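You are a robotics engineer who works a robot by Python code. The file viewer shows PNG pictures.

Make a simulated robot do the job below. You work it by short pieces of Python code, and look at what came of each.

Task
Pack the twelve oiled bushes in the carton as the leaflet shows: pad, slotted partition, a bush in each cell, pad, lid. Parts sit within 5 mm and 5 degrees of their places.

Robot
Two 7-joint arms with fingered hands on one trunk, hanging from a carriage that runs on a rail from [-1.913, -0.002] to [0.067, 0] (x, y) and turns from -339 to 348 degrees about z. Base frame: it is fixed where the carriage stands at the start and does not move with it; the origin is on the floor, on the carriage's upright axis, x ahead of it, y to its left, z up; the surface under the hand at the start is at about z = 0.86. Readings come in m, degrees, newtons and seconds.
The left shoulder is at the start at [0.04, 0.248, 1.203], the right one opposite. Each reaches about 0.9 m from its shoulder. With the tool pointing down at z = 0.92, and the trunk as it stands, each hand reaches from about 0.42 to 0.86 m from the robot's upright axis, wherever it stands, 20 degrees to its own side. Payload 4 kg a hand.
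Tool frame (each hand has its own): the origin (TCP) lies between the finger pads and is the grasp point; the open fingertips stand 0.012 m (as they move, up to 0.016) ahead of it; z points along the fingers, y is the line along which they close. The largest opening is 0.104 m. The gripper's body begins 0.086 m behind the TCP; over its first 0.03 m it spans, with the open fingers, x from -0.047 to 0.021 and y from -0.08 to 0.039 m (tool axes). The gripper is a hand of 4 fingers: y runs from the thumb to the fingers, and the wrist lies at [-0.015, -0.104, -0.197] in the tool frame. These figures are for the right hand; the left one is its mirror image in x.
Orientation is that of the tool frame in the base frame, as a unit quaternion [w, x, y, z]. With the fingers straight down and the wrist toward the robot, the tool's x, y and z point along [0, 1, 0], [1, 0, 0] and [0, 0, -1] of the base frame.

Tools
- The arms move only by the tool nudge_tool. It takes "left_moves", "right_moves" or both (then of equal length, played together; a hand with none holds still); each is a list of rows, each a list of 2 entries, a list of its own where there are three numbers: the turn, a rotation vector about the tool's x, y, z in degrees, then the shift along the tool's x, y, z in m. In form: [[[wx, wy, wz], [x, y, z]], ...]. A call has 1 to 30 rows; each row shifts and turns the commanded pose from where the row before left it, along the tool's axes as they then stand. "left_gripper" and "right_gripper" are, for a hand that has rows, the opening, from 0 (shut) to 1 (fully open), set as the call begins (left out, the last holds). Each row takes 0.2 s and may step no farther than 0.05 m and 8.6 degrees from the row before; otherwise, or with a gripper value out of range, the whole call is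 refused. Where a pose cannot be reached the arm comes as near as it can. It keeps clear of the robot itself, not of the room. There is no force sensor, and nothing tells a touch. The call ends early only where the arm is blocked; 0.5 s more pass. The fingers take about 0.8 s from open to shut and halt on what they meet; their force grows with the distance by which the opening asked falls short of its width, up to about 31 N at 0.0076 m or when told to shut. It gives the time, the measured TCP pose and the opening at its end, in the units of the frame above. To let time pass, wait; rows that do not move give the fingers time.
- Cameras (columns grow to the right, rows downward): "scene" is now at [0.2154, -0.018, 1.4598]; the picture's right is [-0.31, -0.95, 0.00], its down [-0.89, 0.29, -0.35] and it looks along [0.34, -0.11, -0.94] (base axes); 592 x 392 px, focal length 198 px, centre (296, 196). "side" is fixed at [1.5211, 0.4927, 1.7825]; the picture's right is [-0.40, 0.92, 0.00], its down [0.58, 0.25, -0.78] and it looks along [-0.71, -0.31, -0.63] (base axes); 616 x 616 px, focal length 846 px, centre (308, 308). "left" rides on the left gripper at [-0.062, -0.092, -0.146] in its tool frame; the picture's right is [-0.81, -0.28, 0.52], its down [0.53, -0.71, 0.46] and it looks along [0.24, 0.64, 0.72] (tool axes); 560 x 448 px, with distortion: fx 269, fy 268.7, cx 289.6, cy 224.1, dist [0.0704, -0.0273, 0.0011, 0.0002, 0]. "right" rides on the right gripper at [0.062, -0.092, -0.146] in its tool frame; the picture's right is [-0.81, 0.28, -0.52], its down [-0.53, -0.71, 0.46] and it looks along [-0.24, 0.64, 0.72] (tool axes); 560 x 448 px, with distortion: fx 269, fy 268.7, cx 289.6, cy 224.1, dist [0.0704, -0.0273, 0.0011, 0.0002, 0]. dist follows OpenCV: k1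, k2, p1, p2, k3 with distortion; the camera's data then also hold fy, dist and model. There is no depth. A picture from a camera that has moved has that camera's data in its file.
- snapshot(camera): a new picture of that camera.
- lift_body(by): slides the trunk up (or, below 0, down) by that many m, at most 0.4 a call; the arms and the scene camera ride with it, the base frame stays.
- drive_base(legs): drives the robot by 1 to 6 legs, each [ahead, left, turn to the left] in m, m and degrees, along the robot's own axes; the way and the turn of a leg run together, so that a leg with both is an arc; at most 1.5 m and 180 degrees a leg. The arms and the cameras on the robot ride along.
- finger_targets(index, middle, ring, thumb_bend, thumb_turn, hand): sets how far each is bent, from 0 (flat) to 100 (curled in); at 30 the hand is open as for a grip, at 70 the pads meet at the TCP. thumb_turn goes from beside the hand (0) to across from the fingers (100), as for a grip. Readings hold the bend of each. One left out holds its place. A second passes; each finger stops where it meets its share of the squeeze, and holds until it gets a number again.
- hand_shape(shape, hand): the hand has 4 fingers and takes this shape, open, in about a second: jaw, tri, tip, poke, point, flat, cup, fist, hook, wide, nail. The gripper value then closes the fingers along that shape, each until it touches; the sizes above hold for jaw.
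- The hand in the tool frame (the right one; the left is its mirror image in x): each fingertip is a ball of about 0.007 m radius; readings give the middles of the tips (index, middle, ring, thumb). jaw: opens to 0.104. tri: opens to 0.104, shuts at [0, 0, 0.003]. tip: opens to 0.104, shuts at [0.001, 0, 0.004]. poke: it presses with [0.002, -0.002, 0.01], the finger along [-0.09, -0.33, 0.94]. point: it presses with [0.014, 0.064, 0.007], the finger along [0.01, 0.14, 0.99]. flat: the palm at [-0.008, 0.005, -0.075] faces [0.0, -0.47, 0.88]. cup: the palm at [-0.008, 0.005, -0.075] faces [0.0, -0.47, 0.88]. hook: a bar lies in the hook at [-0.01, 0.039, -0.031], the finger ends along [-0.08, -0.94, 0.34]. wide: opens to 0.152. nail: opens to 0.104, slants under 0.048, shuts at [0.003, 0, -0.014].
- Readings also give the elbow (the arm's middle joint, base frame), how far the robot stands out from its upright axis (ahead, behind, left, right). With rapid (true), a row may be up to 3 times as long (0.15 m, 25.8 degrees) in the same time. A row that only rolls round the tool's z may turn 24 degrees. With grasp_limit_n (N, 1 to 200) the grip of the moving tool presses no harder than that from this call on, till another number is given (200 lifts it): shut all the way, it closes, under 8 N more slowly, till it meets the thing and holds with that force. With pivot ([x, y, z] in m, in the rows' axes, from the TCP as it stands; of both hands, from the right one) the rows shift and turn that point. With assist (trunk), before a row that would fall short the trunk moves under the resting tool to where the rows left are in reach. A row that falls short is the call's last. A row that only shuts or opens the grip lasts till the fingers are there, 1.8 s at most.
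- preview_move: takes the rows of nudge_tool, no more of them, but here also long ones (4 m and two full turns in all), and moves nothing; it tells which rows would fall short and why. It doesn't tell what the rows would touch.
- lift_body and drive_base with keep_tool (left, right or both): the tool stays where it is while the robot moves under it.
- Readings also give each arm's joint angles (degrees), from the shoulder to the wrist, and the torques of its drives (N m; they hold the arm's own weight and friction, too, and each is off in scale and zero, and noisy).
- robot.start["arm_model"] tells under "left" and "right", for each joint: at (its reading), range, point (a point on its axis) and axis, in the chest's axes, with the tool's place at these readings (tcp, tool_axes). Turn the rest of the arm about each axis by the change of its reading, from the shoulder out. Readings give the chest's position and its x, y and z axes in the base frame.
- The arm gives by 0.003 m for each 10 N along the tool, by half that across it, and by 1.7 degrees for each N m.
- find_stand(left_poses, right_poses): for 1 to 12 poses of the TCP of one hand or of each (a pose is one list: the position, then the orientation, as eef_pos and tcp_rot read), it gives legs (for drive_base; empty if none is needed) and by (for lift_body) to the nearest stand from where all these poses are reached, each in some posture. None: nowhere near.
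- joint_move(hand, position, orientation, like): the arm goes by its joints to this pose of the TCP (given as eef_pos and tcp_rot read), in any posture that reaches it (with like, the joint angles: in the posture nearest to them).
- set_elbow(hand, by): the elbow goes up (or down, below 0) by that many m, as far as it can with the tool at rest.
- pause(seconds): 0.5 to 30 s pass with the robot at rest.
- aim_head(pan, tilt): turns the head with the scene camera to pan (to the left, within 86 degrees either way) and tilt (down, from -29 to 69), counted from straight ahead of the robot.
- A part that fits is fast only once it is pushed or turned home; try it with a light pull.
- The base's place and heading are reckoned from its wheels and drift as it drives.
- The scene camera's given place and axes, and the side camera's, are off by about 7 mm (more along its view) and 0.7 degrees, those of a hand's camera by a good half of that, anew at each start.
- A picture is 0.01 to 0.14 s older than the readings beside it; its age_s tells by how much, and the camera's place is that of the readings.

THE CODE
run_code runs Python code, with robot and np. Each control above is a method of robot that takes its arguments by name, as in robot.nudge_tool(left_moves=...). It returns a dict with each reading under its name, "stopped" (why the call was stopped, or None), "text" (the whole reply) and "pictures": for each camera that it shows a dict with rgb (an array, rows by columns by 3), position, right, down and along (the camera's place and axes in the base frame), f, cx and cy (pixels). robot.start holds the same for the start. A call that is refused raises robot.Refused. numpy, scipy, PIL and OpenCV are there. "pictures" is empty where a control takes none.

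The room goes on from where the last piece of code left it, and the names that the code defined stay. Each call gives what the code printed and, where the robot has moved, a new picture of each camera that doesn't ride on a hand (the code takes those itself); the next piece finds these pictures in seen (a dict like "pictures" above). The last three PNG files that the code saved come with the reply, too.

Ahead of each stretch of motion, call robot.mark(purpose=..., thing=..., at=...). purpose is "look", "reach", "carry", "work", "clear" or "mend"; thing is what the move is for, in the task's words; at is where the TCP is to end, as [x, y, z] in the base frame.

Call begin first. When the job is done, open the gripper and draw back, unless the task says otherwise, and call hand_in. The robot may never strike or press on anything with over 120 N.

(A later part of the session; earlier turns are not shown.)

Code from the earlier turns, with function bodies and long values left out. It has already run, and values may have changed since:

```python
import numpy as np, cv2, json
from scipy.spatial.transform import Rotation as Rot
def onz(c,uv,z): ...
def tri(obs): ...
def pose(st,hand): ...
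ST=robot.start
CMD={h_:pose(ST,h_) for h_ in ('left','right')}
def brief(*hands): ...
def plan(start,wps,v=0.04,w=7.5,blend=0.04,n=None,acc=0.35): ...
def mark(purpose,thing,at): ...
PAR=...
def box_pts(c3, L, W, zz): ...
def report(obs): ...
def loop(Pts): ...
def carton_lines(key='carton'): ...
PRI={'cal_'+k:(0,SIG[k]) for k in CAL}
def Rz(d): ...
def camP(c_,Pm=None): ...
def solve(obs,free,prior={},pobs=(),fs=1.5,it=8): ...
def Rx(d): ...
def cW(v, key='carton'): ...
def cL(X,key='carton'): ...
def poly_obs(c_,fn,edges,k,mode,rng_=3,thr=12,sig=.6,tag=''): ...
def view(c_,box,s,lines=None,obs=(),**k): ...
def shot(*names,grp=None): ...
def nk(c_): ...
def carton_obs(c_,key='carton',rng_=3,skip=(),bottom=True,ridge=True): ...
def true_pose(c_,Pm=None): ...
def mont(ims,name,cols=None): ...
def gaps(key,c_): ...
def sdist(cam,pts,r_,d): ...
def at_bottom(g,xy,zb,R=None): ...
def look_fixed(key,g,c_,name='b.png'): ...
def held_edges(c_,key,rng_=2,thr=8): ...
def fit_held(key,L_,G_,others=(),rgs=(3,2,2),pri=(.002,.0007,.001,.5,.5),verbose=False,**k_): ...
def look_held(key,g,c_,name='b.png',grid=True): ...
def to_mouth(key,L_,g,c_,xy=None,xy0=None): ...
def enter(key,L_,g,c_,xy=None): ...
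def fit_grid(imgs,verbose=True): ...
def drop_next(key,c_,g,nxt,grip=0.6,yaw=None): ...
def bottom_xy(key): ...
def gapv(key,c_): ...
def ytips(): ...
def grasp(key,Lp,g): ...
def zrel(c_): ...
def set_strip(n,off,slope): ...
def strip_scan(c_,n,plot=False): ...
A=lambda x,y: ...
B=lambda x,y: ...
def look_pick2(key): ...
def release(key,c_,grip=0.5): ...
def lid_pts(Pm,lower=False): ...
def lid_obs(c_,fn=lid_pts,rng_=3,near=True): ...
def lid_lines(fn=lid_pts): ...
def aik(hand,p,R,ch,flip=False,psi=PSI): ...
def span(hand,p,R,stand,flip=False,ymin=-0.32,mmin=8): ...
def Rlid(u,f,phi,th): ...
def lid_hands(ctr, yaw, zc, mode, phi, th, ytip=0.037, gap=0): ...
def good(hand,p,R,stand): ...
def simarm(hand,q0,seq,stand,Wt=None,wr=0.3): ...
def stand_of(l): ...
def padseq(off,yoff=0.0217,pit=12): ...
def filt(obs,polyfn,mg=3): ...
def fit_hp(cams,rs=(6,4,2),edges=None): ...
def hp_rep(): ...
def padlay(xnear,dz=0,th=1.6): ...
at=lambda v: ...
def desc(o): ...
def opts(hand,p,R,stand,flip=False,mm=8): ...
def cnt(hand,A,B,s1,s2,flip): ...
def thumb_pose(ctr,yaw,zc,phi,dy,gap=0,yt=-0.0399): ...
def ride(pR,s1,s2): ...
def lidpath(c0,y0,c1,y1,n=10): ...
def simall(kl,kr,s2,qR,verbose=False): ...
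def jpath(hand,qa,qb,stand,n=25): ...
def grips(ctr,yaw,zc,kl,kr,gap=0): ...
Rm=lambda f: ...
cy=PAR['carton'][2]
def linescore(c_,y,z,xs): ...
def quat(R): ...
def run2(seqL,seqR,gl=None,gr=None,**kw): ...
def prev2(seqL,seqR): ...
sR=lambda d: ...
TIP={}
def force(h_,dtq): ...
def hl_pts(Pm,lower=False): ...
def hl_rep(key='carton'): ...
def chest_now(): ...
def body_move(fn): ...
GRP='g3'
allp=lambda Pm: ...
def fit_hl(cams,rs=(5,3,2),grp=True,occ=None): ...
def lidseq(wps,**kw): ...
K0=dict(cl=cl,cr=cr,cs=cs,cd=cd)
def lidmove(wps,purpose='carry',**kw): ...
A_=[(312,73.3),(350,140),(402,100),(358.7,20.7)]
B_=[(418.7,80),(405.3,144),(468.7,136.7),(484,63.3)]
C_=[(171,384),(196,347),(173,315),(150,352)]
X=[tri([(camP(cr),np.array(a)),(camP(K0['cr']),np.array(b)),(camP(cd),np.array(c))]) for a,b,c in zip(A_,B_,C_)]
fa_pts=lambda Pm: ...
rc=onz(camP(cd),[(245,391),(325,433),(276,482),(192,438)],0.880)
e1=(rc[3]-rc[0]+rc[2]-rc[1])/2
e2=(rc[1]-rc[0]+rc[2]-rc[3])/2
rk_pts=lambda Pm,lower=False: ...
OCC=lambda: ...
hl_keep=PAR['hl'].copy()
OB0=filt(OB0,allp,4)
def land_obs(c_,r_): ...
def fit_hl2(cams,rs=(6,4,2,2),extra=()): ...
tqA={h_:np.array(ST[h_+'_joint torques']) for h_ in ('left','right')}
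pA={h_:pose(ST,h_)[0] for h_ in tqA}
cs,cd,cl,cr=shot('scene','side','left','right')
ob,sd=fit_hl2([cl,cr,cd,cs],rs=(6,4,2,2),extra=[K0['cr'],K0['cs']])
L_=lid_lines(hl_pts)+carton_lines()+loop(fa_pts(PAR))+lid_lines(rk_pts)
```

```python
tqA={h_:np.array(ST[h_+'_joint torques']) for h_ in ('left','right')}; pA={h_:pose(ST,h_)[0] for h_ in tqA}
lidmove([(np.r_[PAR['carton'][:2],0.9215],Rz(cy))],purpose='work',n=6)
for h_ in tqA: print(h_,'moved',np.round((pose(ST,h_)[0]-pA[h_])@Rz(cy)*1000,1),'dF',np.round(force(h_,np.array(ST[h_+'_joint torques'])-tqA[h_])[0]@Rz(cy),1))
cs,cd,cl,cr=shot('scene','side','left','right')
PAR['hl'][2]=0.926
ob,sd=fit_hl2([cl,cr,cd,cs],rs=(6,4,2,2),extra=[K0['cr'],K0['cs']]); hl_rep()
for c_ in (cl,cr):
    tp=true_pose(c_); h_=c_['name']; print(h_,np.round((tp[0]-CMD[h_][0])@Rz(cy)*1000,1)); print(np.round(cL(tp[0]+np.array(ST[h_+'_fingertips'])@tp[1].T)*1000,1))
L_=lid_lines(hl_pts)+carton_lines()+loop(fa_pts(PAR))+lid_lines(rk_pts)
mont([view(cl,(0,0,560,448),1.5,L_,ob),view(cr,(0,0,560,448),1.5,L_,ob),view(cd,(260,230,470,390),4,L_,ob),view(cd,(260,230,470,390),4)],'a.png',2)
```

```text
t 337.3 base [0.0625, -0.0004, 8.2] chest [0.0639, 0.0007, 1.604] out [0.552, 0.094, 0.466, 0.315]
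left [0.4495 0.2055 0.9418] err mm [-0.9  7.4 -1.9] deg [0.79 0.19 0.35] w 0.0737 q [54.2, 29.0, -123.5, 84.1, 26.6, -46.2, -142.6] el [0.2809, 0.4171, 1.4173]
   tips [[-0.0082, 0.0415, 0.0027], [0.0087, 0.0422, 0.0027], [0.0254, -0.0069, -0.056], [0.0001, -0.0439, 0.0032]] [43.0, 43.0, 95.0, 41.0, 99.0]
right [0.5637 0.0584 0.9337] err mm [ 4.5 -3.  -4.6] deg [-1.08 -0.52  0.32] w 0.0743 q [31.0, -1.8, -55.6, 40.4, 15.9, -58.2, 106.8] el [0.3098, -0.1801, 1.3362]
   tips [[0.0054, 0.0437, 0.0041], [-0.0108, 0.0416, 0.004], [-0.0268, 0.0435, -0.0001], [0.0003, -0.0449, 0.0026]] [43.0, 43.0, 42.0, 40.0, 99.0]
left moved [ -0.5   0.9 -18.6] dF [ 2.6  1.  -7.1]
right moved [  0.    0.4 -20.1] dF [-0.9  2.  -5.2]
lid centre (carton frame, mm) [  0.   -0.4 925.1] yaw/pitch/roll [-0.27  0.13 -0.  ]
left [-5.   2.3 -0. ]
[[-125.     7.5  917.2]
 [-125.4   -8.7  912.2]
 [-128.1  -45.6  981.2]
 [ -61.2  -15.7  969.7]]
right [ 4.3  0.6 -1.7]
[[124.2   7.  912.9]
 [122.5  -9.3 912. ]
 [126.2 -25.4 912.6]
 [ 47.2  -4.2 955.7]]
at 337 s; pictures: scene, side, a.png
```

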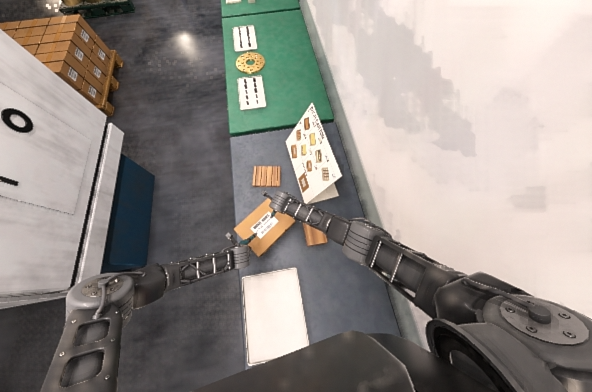

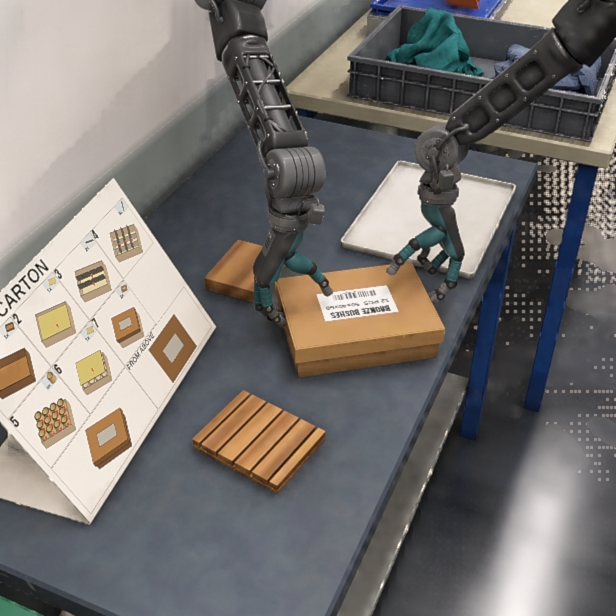

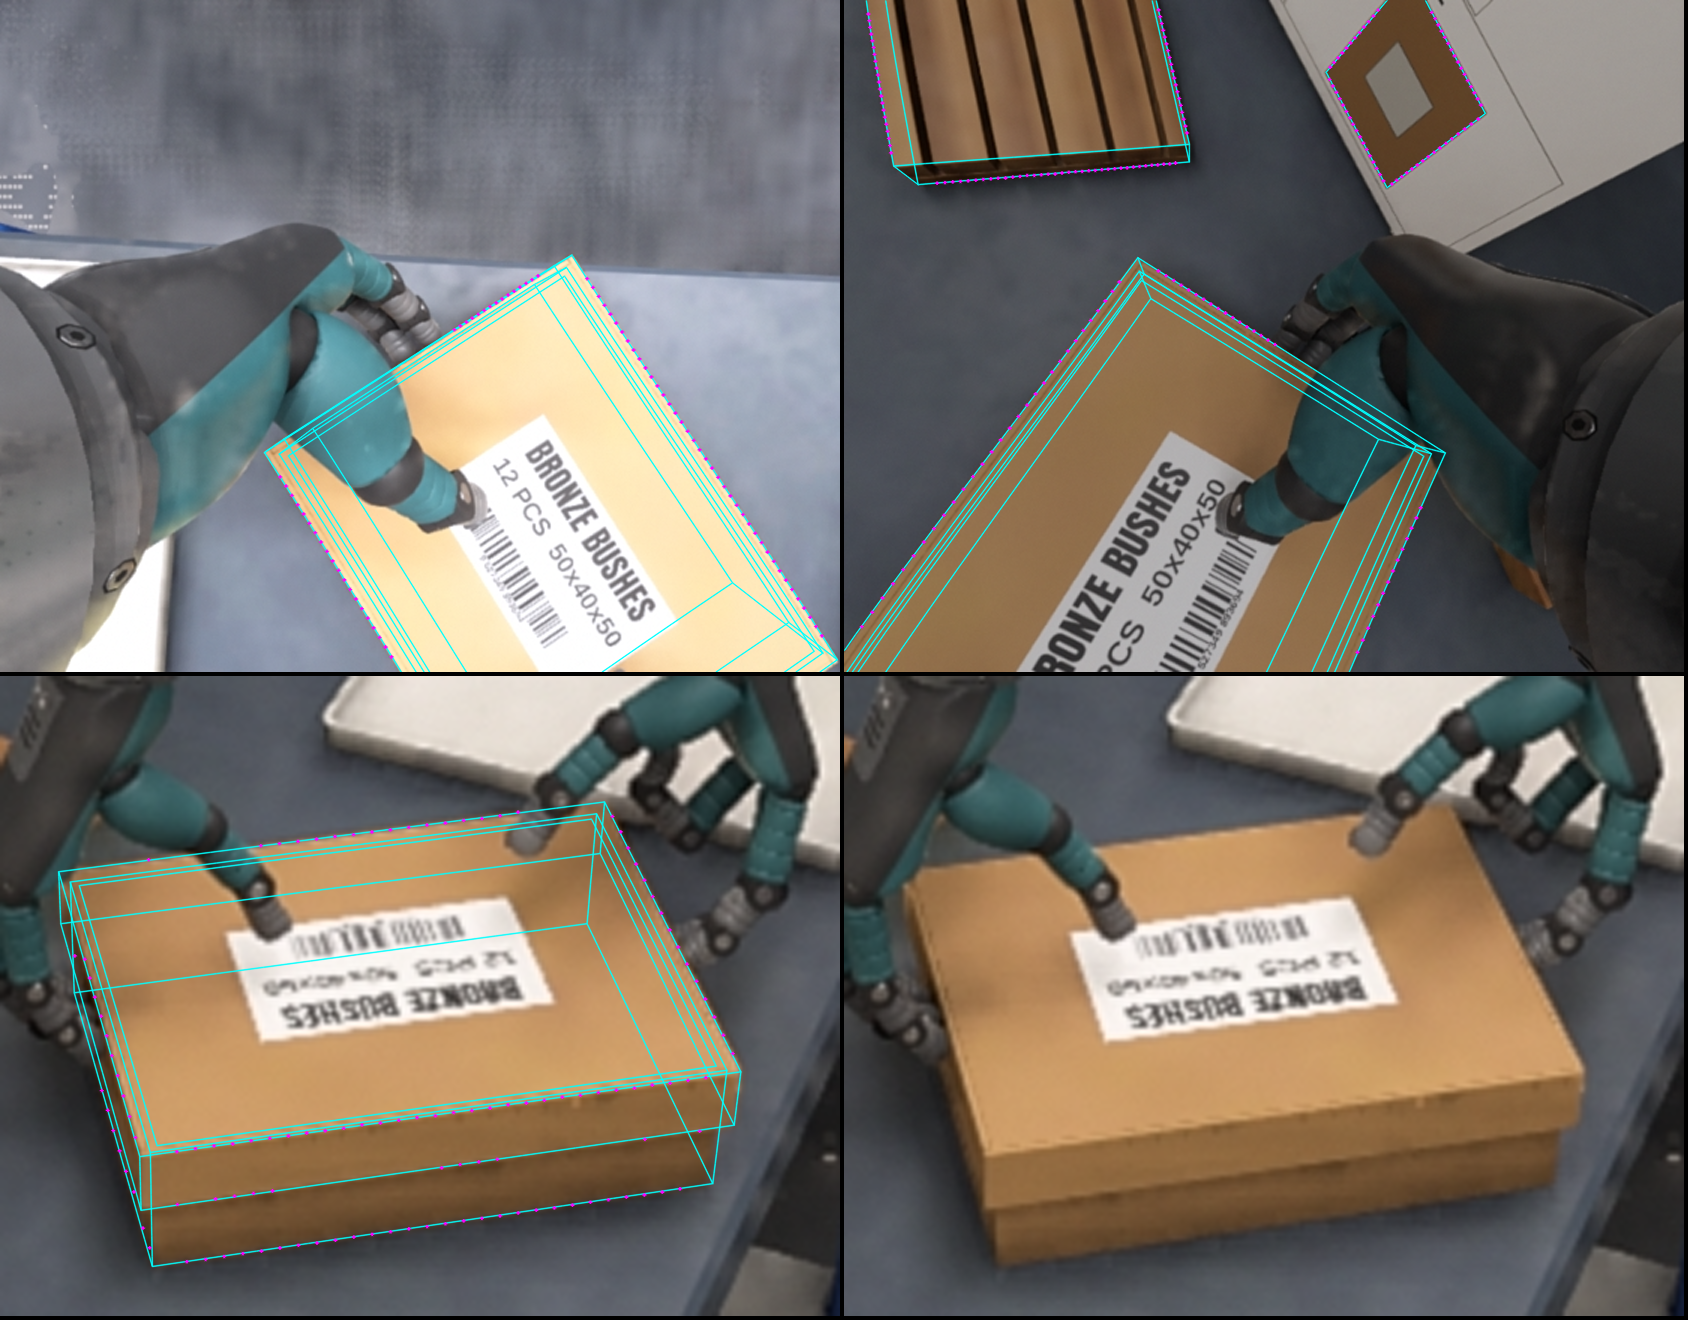

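```python
Rc=Rz(cy); P={}
for h_,s,c_ in (('left',-1,cl),('right',1,cr)):
    p,R=CMD[h_]; tp=true_pose(c_); T_=TIP[h_][:2]
    # where the tips would stand unloaded, in the carton frame
    m=cL(p+T_@R.T); m[:,1]+=((tp[0]-p)@Rc)[1]; print(h_,np.round(m*1000,1))
    low=m[:,2].min(); x0=m[:,0].mean()
    at=lambda x,z:(p+Rc@[s*x-x0,0,z-low],R)
    P[h_]=[at(0.131,low+0.004),at(0.131,0.940),at(0.104,0.941),at(0.102,0.9225)]
qL=plan(CMD['left'],P['left'],v=[0.01,0.015,0.015,0.006],blend=0.007,n=12); qR=plan(CMD['right'],P['right'],v=[0.01,0.015,0.015,0.006],blend=0.007,n=12)
for (a,Ra),(b,Rb) in zip(qL,qR): print(np.round(cL(a+Ra@TIP['left'][1])*1000,1),np.round(cL(b+Rb@TIP['right'][1])*1000,1))
txt=prev2(qL,qR); print(txt)
```

```text
left [[-119.5    9.   915. ]
 [-120.    -7.4  909.9]]
right [[118.8   8.1 915.2]
 [119.2  -9.6 912.5]]
[-123.1   -9.8  911. ] [122.3 -10.2 913.5]
[-129.    -9.8  914.3] [128.3 -10.2 916.3]
[-131.2   -9.8  921.7] [131.2 -10.2 922.9]
[-131.2   -9.8  932. ] [131.2 -10.2 933. ]
[-126.4   -9.8  940. ] [125.5 -10.2 940.1]
[-116.2   -9.8  940.6] [115.4 -10.2 940.6]
[-107.6   -9.8  940.2] [107.2 -10.2 940.1]
[-104.4   -9.8  937.4] [104.3 -10.2 937.2]
[-103.4   -9.8  933.5] [103.4 -10.2 933.3]
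[-103.    -9.8  929.4] [103.  -10.2 929.3]
[-102.5   -9.8  925.3] [102.5 -10.2 925.3]
[-102.2   -9.8  922.5] [102.2 -10.2 922.5]
every row is in reach
left fingertips at the last pose, as now bent (base frame): [[0.459, 0.217, 0.926], [0.445, 0.208, 0.922], [0.412, 0.19, 0.991], [0.475, 0.152, 0.981]]
right fingertips at the last pose, as now bent (base frame): [[0.579, 0.053, 0.92], [0.565, 0.044, 0.918], [0.554, 0.031, 0.919], [0.525, 0.108, 0.963]]
at 337 s; pictures: scene, side
```

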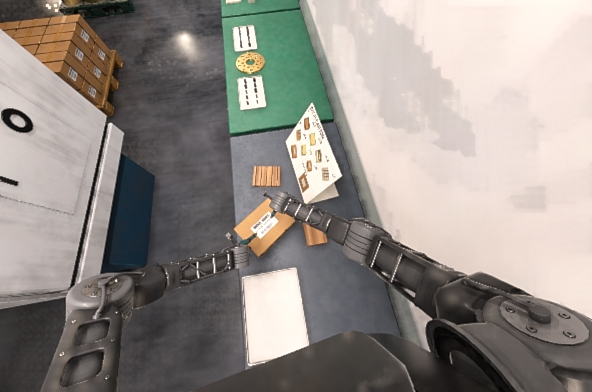

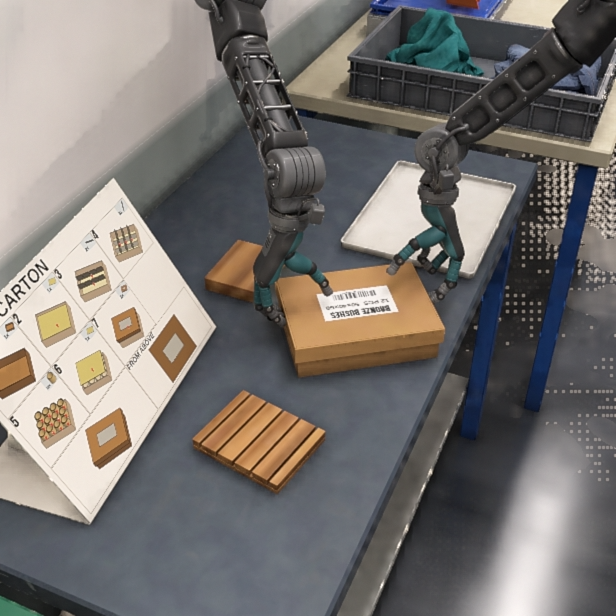

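```python
P['left'][-1]=(P['left'][-1][0]+[0,0,0.002],P['left'][-1][1]); P['right'][-1]=(P['right'][-1][0]+[0,0,0.0035],P['right'][-1][1])
qL=plan(CMD['left'],P['left'],v=[0.01,0.015,0.015,0.006],blend=0.007,n=12); qR=plan(CMD['right'],P['right'],v=[0.01,0.015,0.015,0.006],blend=0.007,n=12)
mark('work','lid',qR[-1][0]); run2(qL,qR); brief('left','right')
for h_ in tqA: print(h_,'dF',np.round(force(h_,np.array(ST[h_+'_joint torques'])-tqA[h_])[0]@Rz(cy),1))
cs,cd,cl,cr=shot('scene','side','left','right')
ob,sd=fit_hl2([cl,cr,cd,cs],rs=(4,2,2),extra=[K0['cr'],K0['cs']]); hl_rep()
L_=lid_lines(hl_pts)+carton_lines()
mont([view(cd,(260,230,470,390),4,L_,ob),view(cd,(260,230,470,390),4)],'a.png',2)
```

```text
t 340.2 base [0.0624, -0.0004, 8.2] chest [0.0643, 0.0007, 1.6039] out [0.546, 0.094, 0.459, 0.316]
left [0.4615 0.1862 0.9597] err mm [0.7 2.5 1.4] deg [0.48 0.04 0.2 ] w 0.0714 q [56.1, 27.8, -122.7, 85.8, 29.0, -48.3, -143.7] el [0.2866, 0.4097, 1.4237]
   tips [[-0.0075, 0.0418, 0.0039], [0.008, 0.0376, 0.0029], [0.0254, -0.0069, -0.056], [0.0001, -0.0439, 0.0032]] [43.0, 47.0, 95.0, 41.0, 99.0]
right [0.5558 0.0769 0.9544] err mm [6.5 1.7 2.6] deg [-1.43 -0.54 -0.02] w 0.0727 q [30.5, -1.0, -57.4, 46.5, 15.4, -63.3, 110.1] el [0.3091, -0.184, 1.3314]
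   tips [[0.005, 0.0419, 0.0044], [-0.012, 0.0396, 0.0031], [-0.0272, 0.0427, -0.0007], [0.0003, -0.0449, 0.0026]] [43.0, 45.0, 44.0, 40.0, 99.0]
left dF [ -2.9   1.4 -14.6]
right dF [  4.8   6.5 -19.4]
lid centre (carton frame, mm) [  0.3   0.5 924.6] yaw/pitch/roll [ 0.79 -0.12  0.19]
at 340 s; pictures: scene, side, a.png
```

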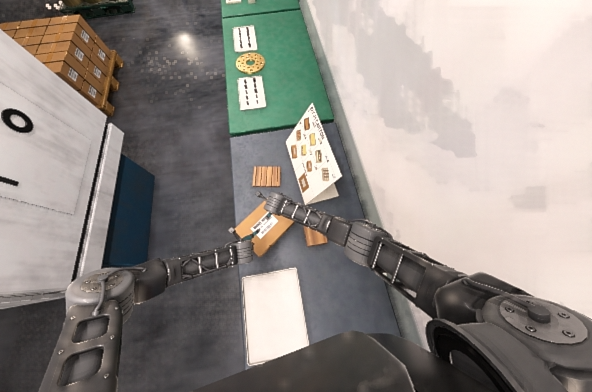

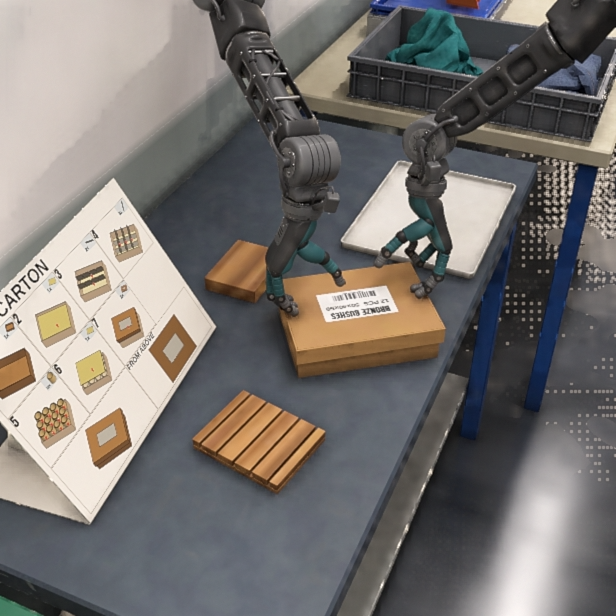

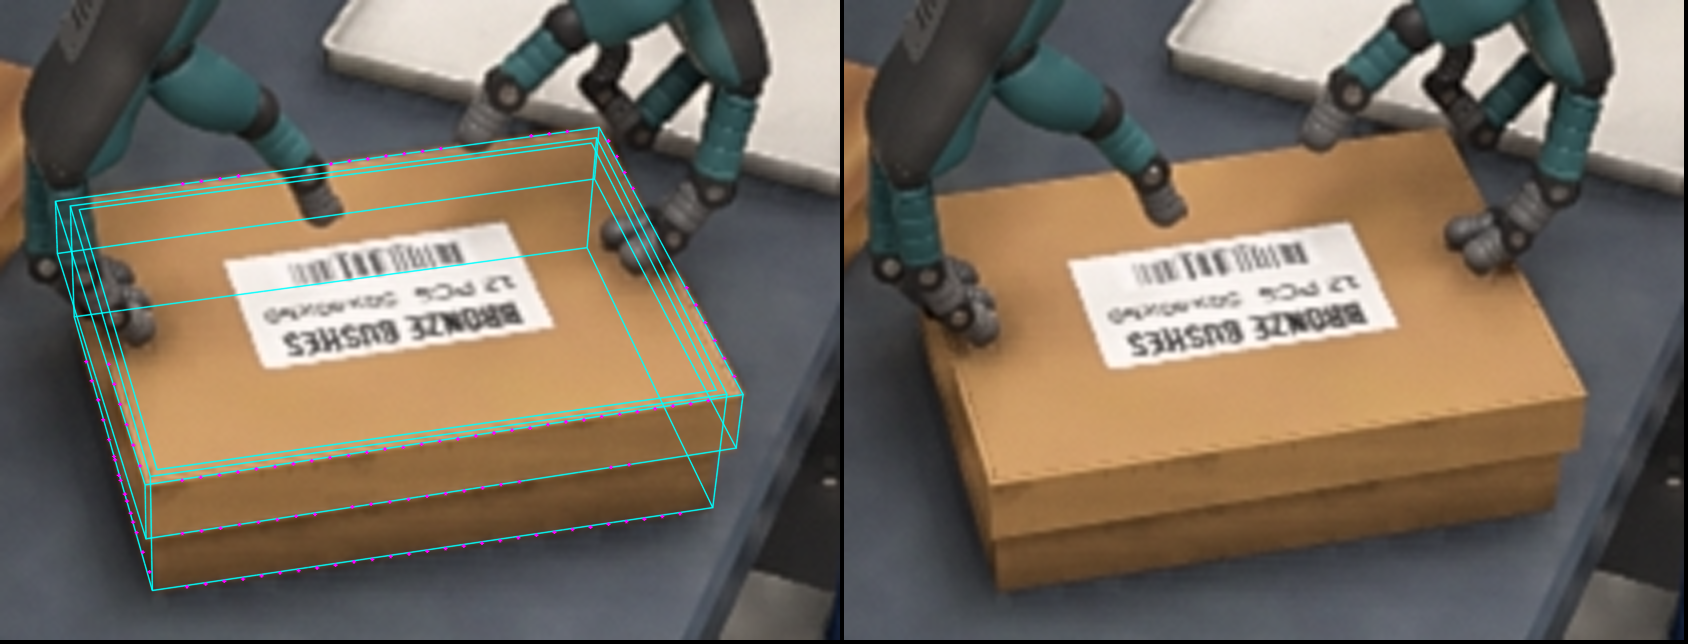

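```python
pl,Rl0=CMD['left']; pr_,Rr0=CMD['right']
qL=plan(CMD['left'],[(pl+[0,0,0.03],Rl0),(np.array([0.39,0.28,1.10]),Rl0)],v=0.03,blend=0.02,n=11)
qR=plan(CMD['right'],[(pr_+[0,0,0.03],Rr0),(np.array([0.49,-0.02,1.10]),Rr0)],v=0.03,blend=0.02,n=11)
ok=True
for h_,s_ in (('left',qL),('right',qR)):
    o=simarm(h_,ST[h_+'_joint angles'],s_,stand_of(ST)); print(h_,np.round(o[-1][0]),np.round(o[-1][1][3],3))
    if h_=='right': ok=min(x[1][3,1] for x in o)>-0.29
txt=prev2(qL,qR); print(txt[:40],[round(p[2]-pl[2],3) for p,R in qL])
if ok and txt.startswith('every row'):
    k=next(i for i,(p,R) in enumerate(qL) if p[2]-pl[2]>0.022)+1
    mark('clear','lid',qR[-1][0]); run2(qL[:k],qR[:k]); run2(qL[k:],qR[k:],1.0,1.0); brief('left','right')
cs,cd,cl,cr=shot('scene','side','left','right')
ob,sd=fit_hl2([cl,cr,cd,cs],rs=(5,3,2,2),extra=[K0['cr'],K0['cs']]); hl_rep(); report([o_ for o_ in ob if 'carton' in o_['tag']])
L_=lid_lines(hl_pts)+carton_lines()
mont([view(cl,(0,0,560,448),1.5,L_),view(cr,(0,0,560,448),1.5,L_),view(cd,(260,230,470,390),4,L_,ob),view(cd,(260,230,470,390),4)],'a.png',2)
```

```text
left [  72.   59. -129.  123.   25.  -55. -149.] [0.201 0.539 1.528]
right [ 18.  27. -51. 103.  21. -90. 114.] [ 0.268 -0.348  1.325]
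every row is in reach
left fingertips at [np.float64(0.004), np.float64(0.017), np.float64(0.036), np.float64(0.053), np.float64(0.068), np.float64(0.084), np.float64(0.1), np.float64(0.116), np.float64(0.13), np.float64(0.139), np.float64(0.142)]
lid centre (carton frame, mm) [  0.2   0.5 924.6] yaw/pitch/roll [ 0.8  -0.12  0.19]
si340 carton bot0 28 med -0.36 mad 0.04
si340 carton bot3 7 med 0.03 mad 0.16
at 340 s; pictures: scene, side, a.png
```

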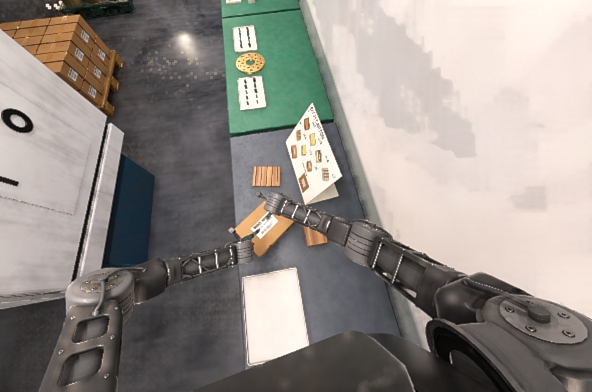

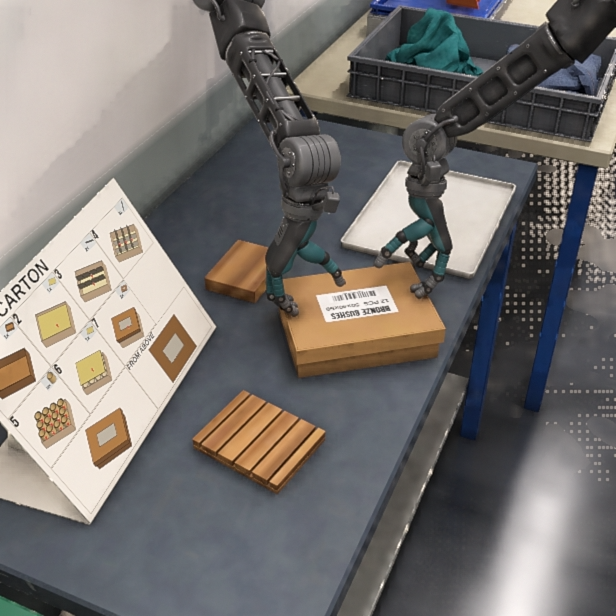

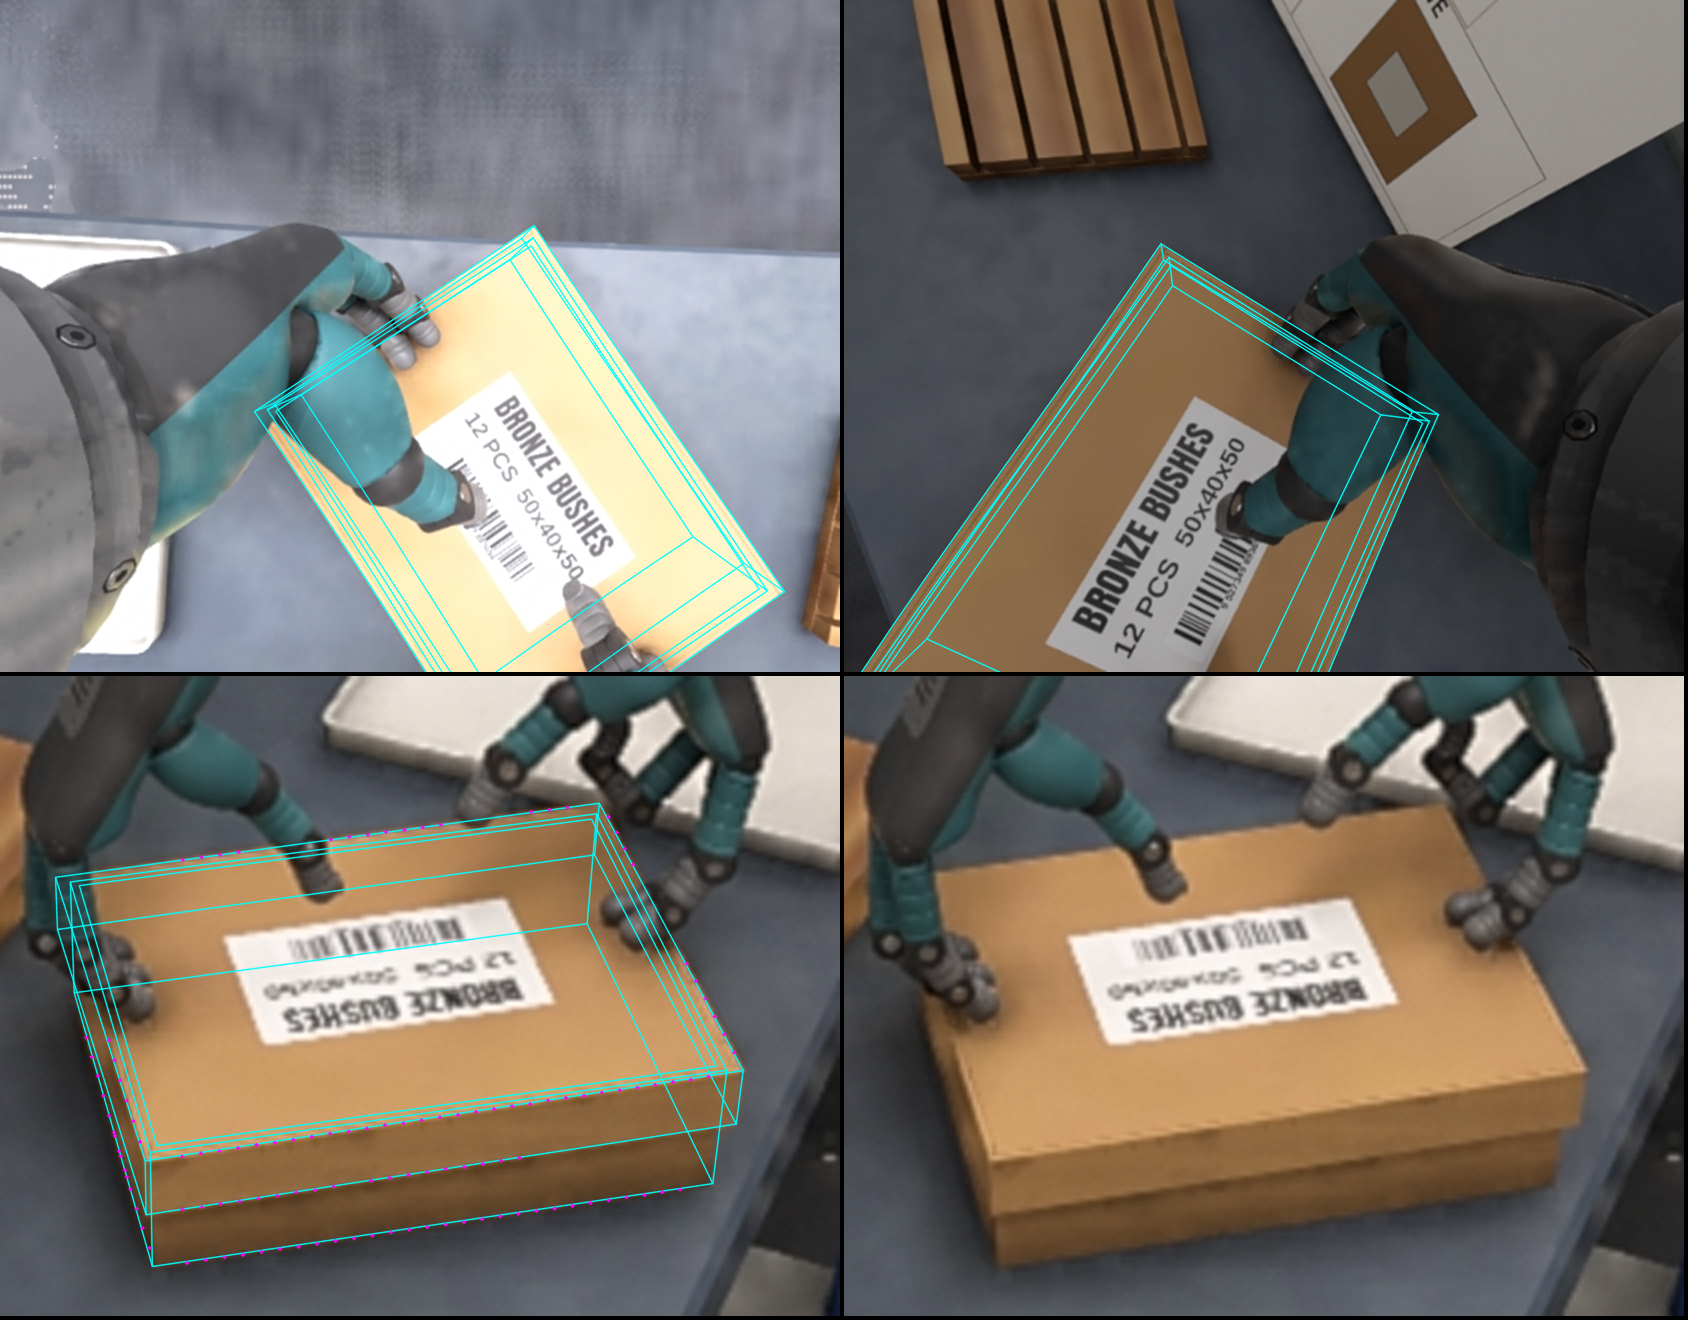

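```python
qL=plan(CMD['left'],[(pl+[0,0,0.03],Rl0),(np.array([0.41,0.25,1.11]),Rl0)],v=0.03,blend=0.02,n=10)
qR=plan(CMD['right'],[(pr_+[0,0,0.03],Rr0),(np.array([0.56,0.09,1.11]),Rr0)],v=0.03,blend=0.02,n=10)
for h_,s_ in (('left',qL),('right',qR)):
    o=simarm(h_,ST[h_+'_joint angles'],s_,stand_of(ST)); print(h_,np.round(o[-1][0]),np.round(o[-1][1][3],3))
    if h_=='right': ok=min(x[1][3,1] for x in o)>-0.27
txt=prev2(qL,qR); print(txt[:22],ok)
if ok and txt.startswith('every row'):
    k=next(i for i,(p,R) in enumerate(qR) if p[2]-pr_[2]>0.025)+1
    mark('clear','lid',qR[-1][0]); run2(qL[:k],qR[:k]); run2(qL[k:],qR[k:],1.0,1.0); brief('left','right')
    cs,cd,cl,cr=shot('scene','side','left','right')
    ob,sd=fit_hl2([cl,cr,cd,cs],rs=(5,3,2,2),extra=[K0['cr'],K0['cs']]); hl_rep(); report([o_ for o_ in ob if 'carton' in o_['tag']])
    L_=lid_lines(hl_pts)+carton_lines()
    mont([view(cl,(0,0,560,448),1.5),view(cr,(0,0,560,448),1.5),view(cd,(260,230,470,390),4,L_,ob),view(cd,(260,230,470,390),4)],'a.png',2)
```

```text
left [  73.   54. -126.  122.   29.  -58. -148.] [0.228 0.524 1.524]
right [ 32.   7. -54.  79.  20. -89. 112.] [ 0.326 -0.23   1.337]
every row is in reach
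 True
t 343.9 base [0.0625, -0.0004, 8.2] chest [0.0632, 0.0005, 1.6027] out [0.555, 0.094, 0.574, 0.339]
left [0.4099 0.2499 1.107 ] err mm [-0.1 -0.1 -3. ] deg [-0.15 -0.24 -0.11] w 0.0973 q [72.2, 53.9, -126.0, 121.6, 28.7, -58.0, -147.8] el [0.2264, 0.5217, 1.5207]
   tips [[-0.0084, 0.0589, 0.0027], [0.0085, 0.059, 0.0041], [0.0254, -0.0069, -0.056], [0.0005, -0.0578, 0.0012]] [30.0, 30.0, 95.0, 34.0, 97.0]
right [0.5605 0.0924 1.1042] err mm [ 0.5  2.4 -5.8] deg [-0.33 -0.1   0.2 ] w 0.0974 q [31.8, 6.5, -53.4, 77.1, 19.0, -88.4, 111.3] el [0.3228, -0.2256, 1.3376]
   tips [[0.0062, 0.0542, 0.0041], [-0.0111, 0.0593, 0.0036], [-0.0287, 0.0588, 0.0002], [-0.0007, -0.0599, 0.0006]] [33.0, 30.0, 30.0, 34.0, 97.0]
lid centre (carton frame, mm) [  0.2   0.9 925.9] yaw/pitch/roll [ 0.7  -0.07  0.01]
si344 carton bot0 28 med -0.40 mad 0.05
si344 carton bot3 7 med 0.13 mad 0.09
at 347 s; pictures: scene, side, a.png
```

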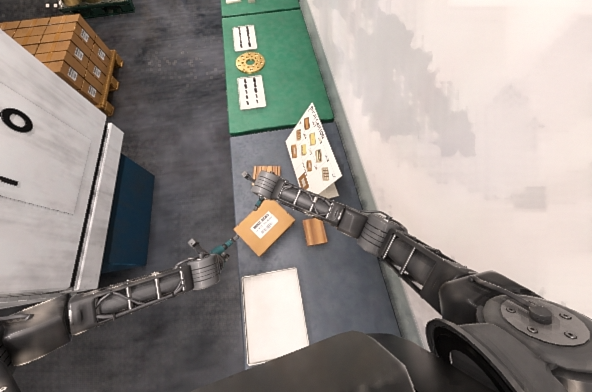

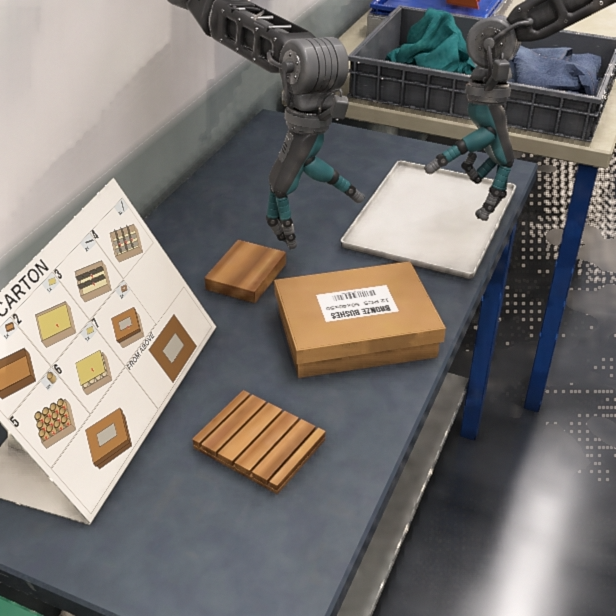

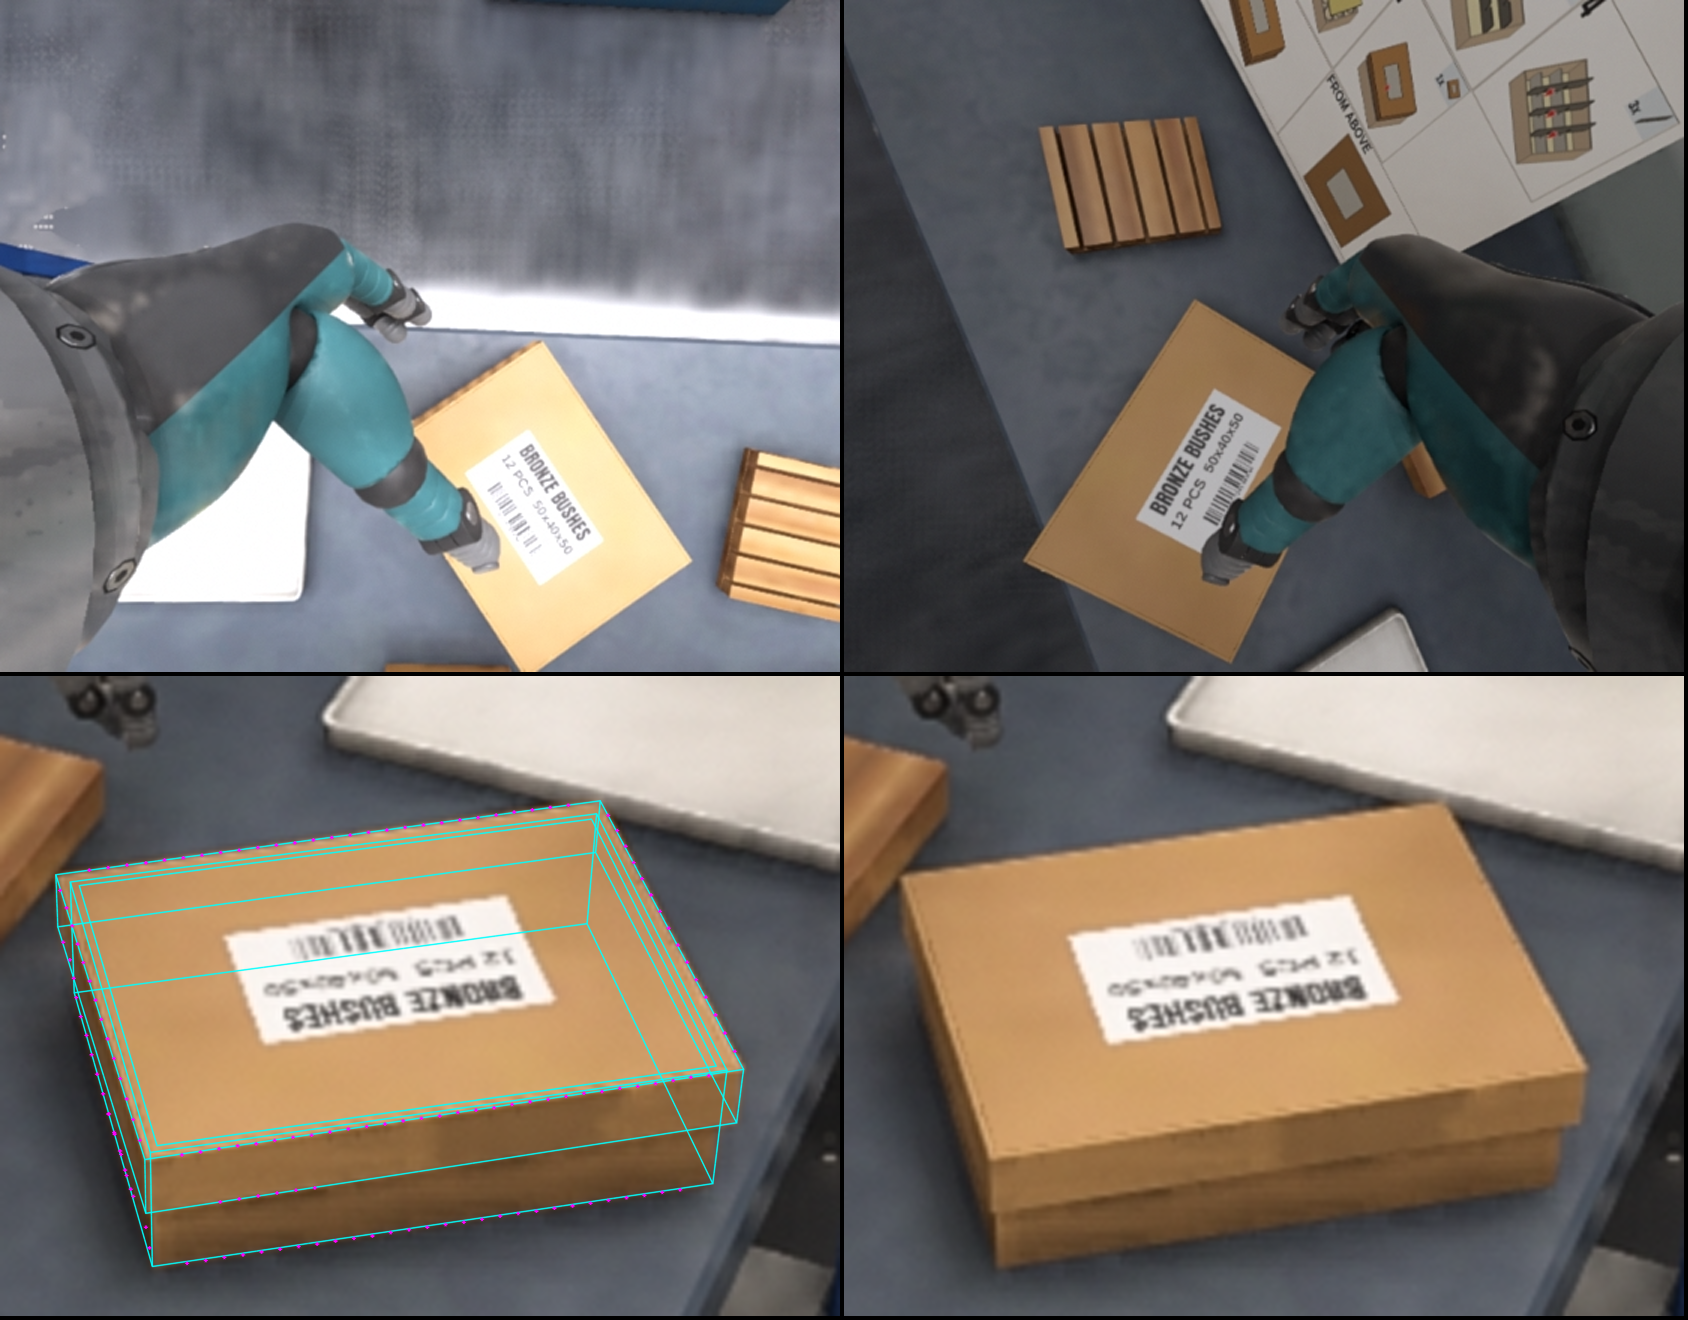

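```python
s0=robot.start['pictures']['side']['rgb']; s1=robot.snapshot(camera='side')['pictures']['side']['rgb']
mont([cv2.resize(x,None,fx=0.9,fy=0.9) for x in (s0,s1,(s0*0.5+s1*0.5).astype(np.uint8))],'a.png',3)
```

```text
at 349 s; pictures: a.png
```

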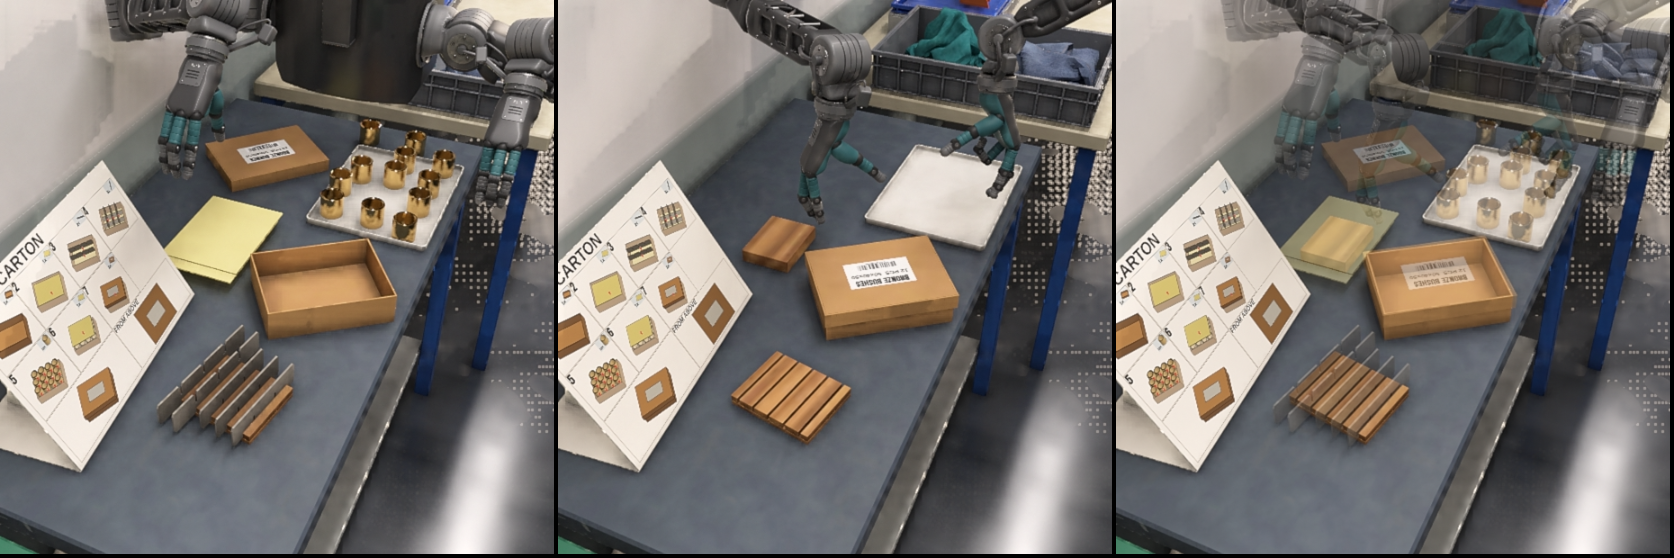

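Request:
hand_in()

```text
Handed in.
```

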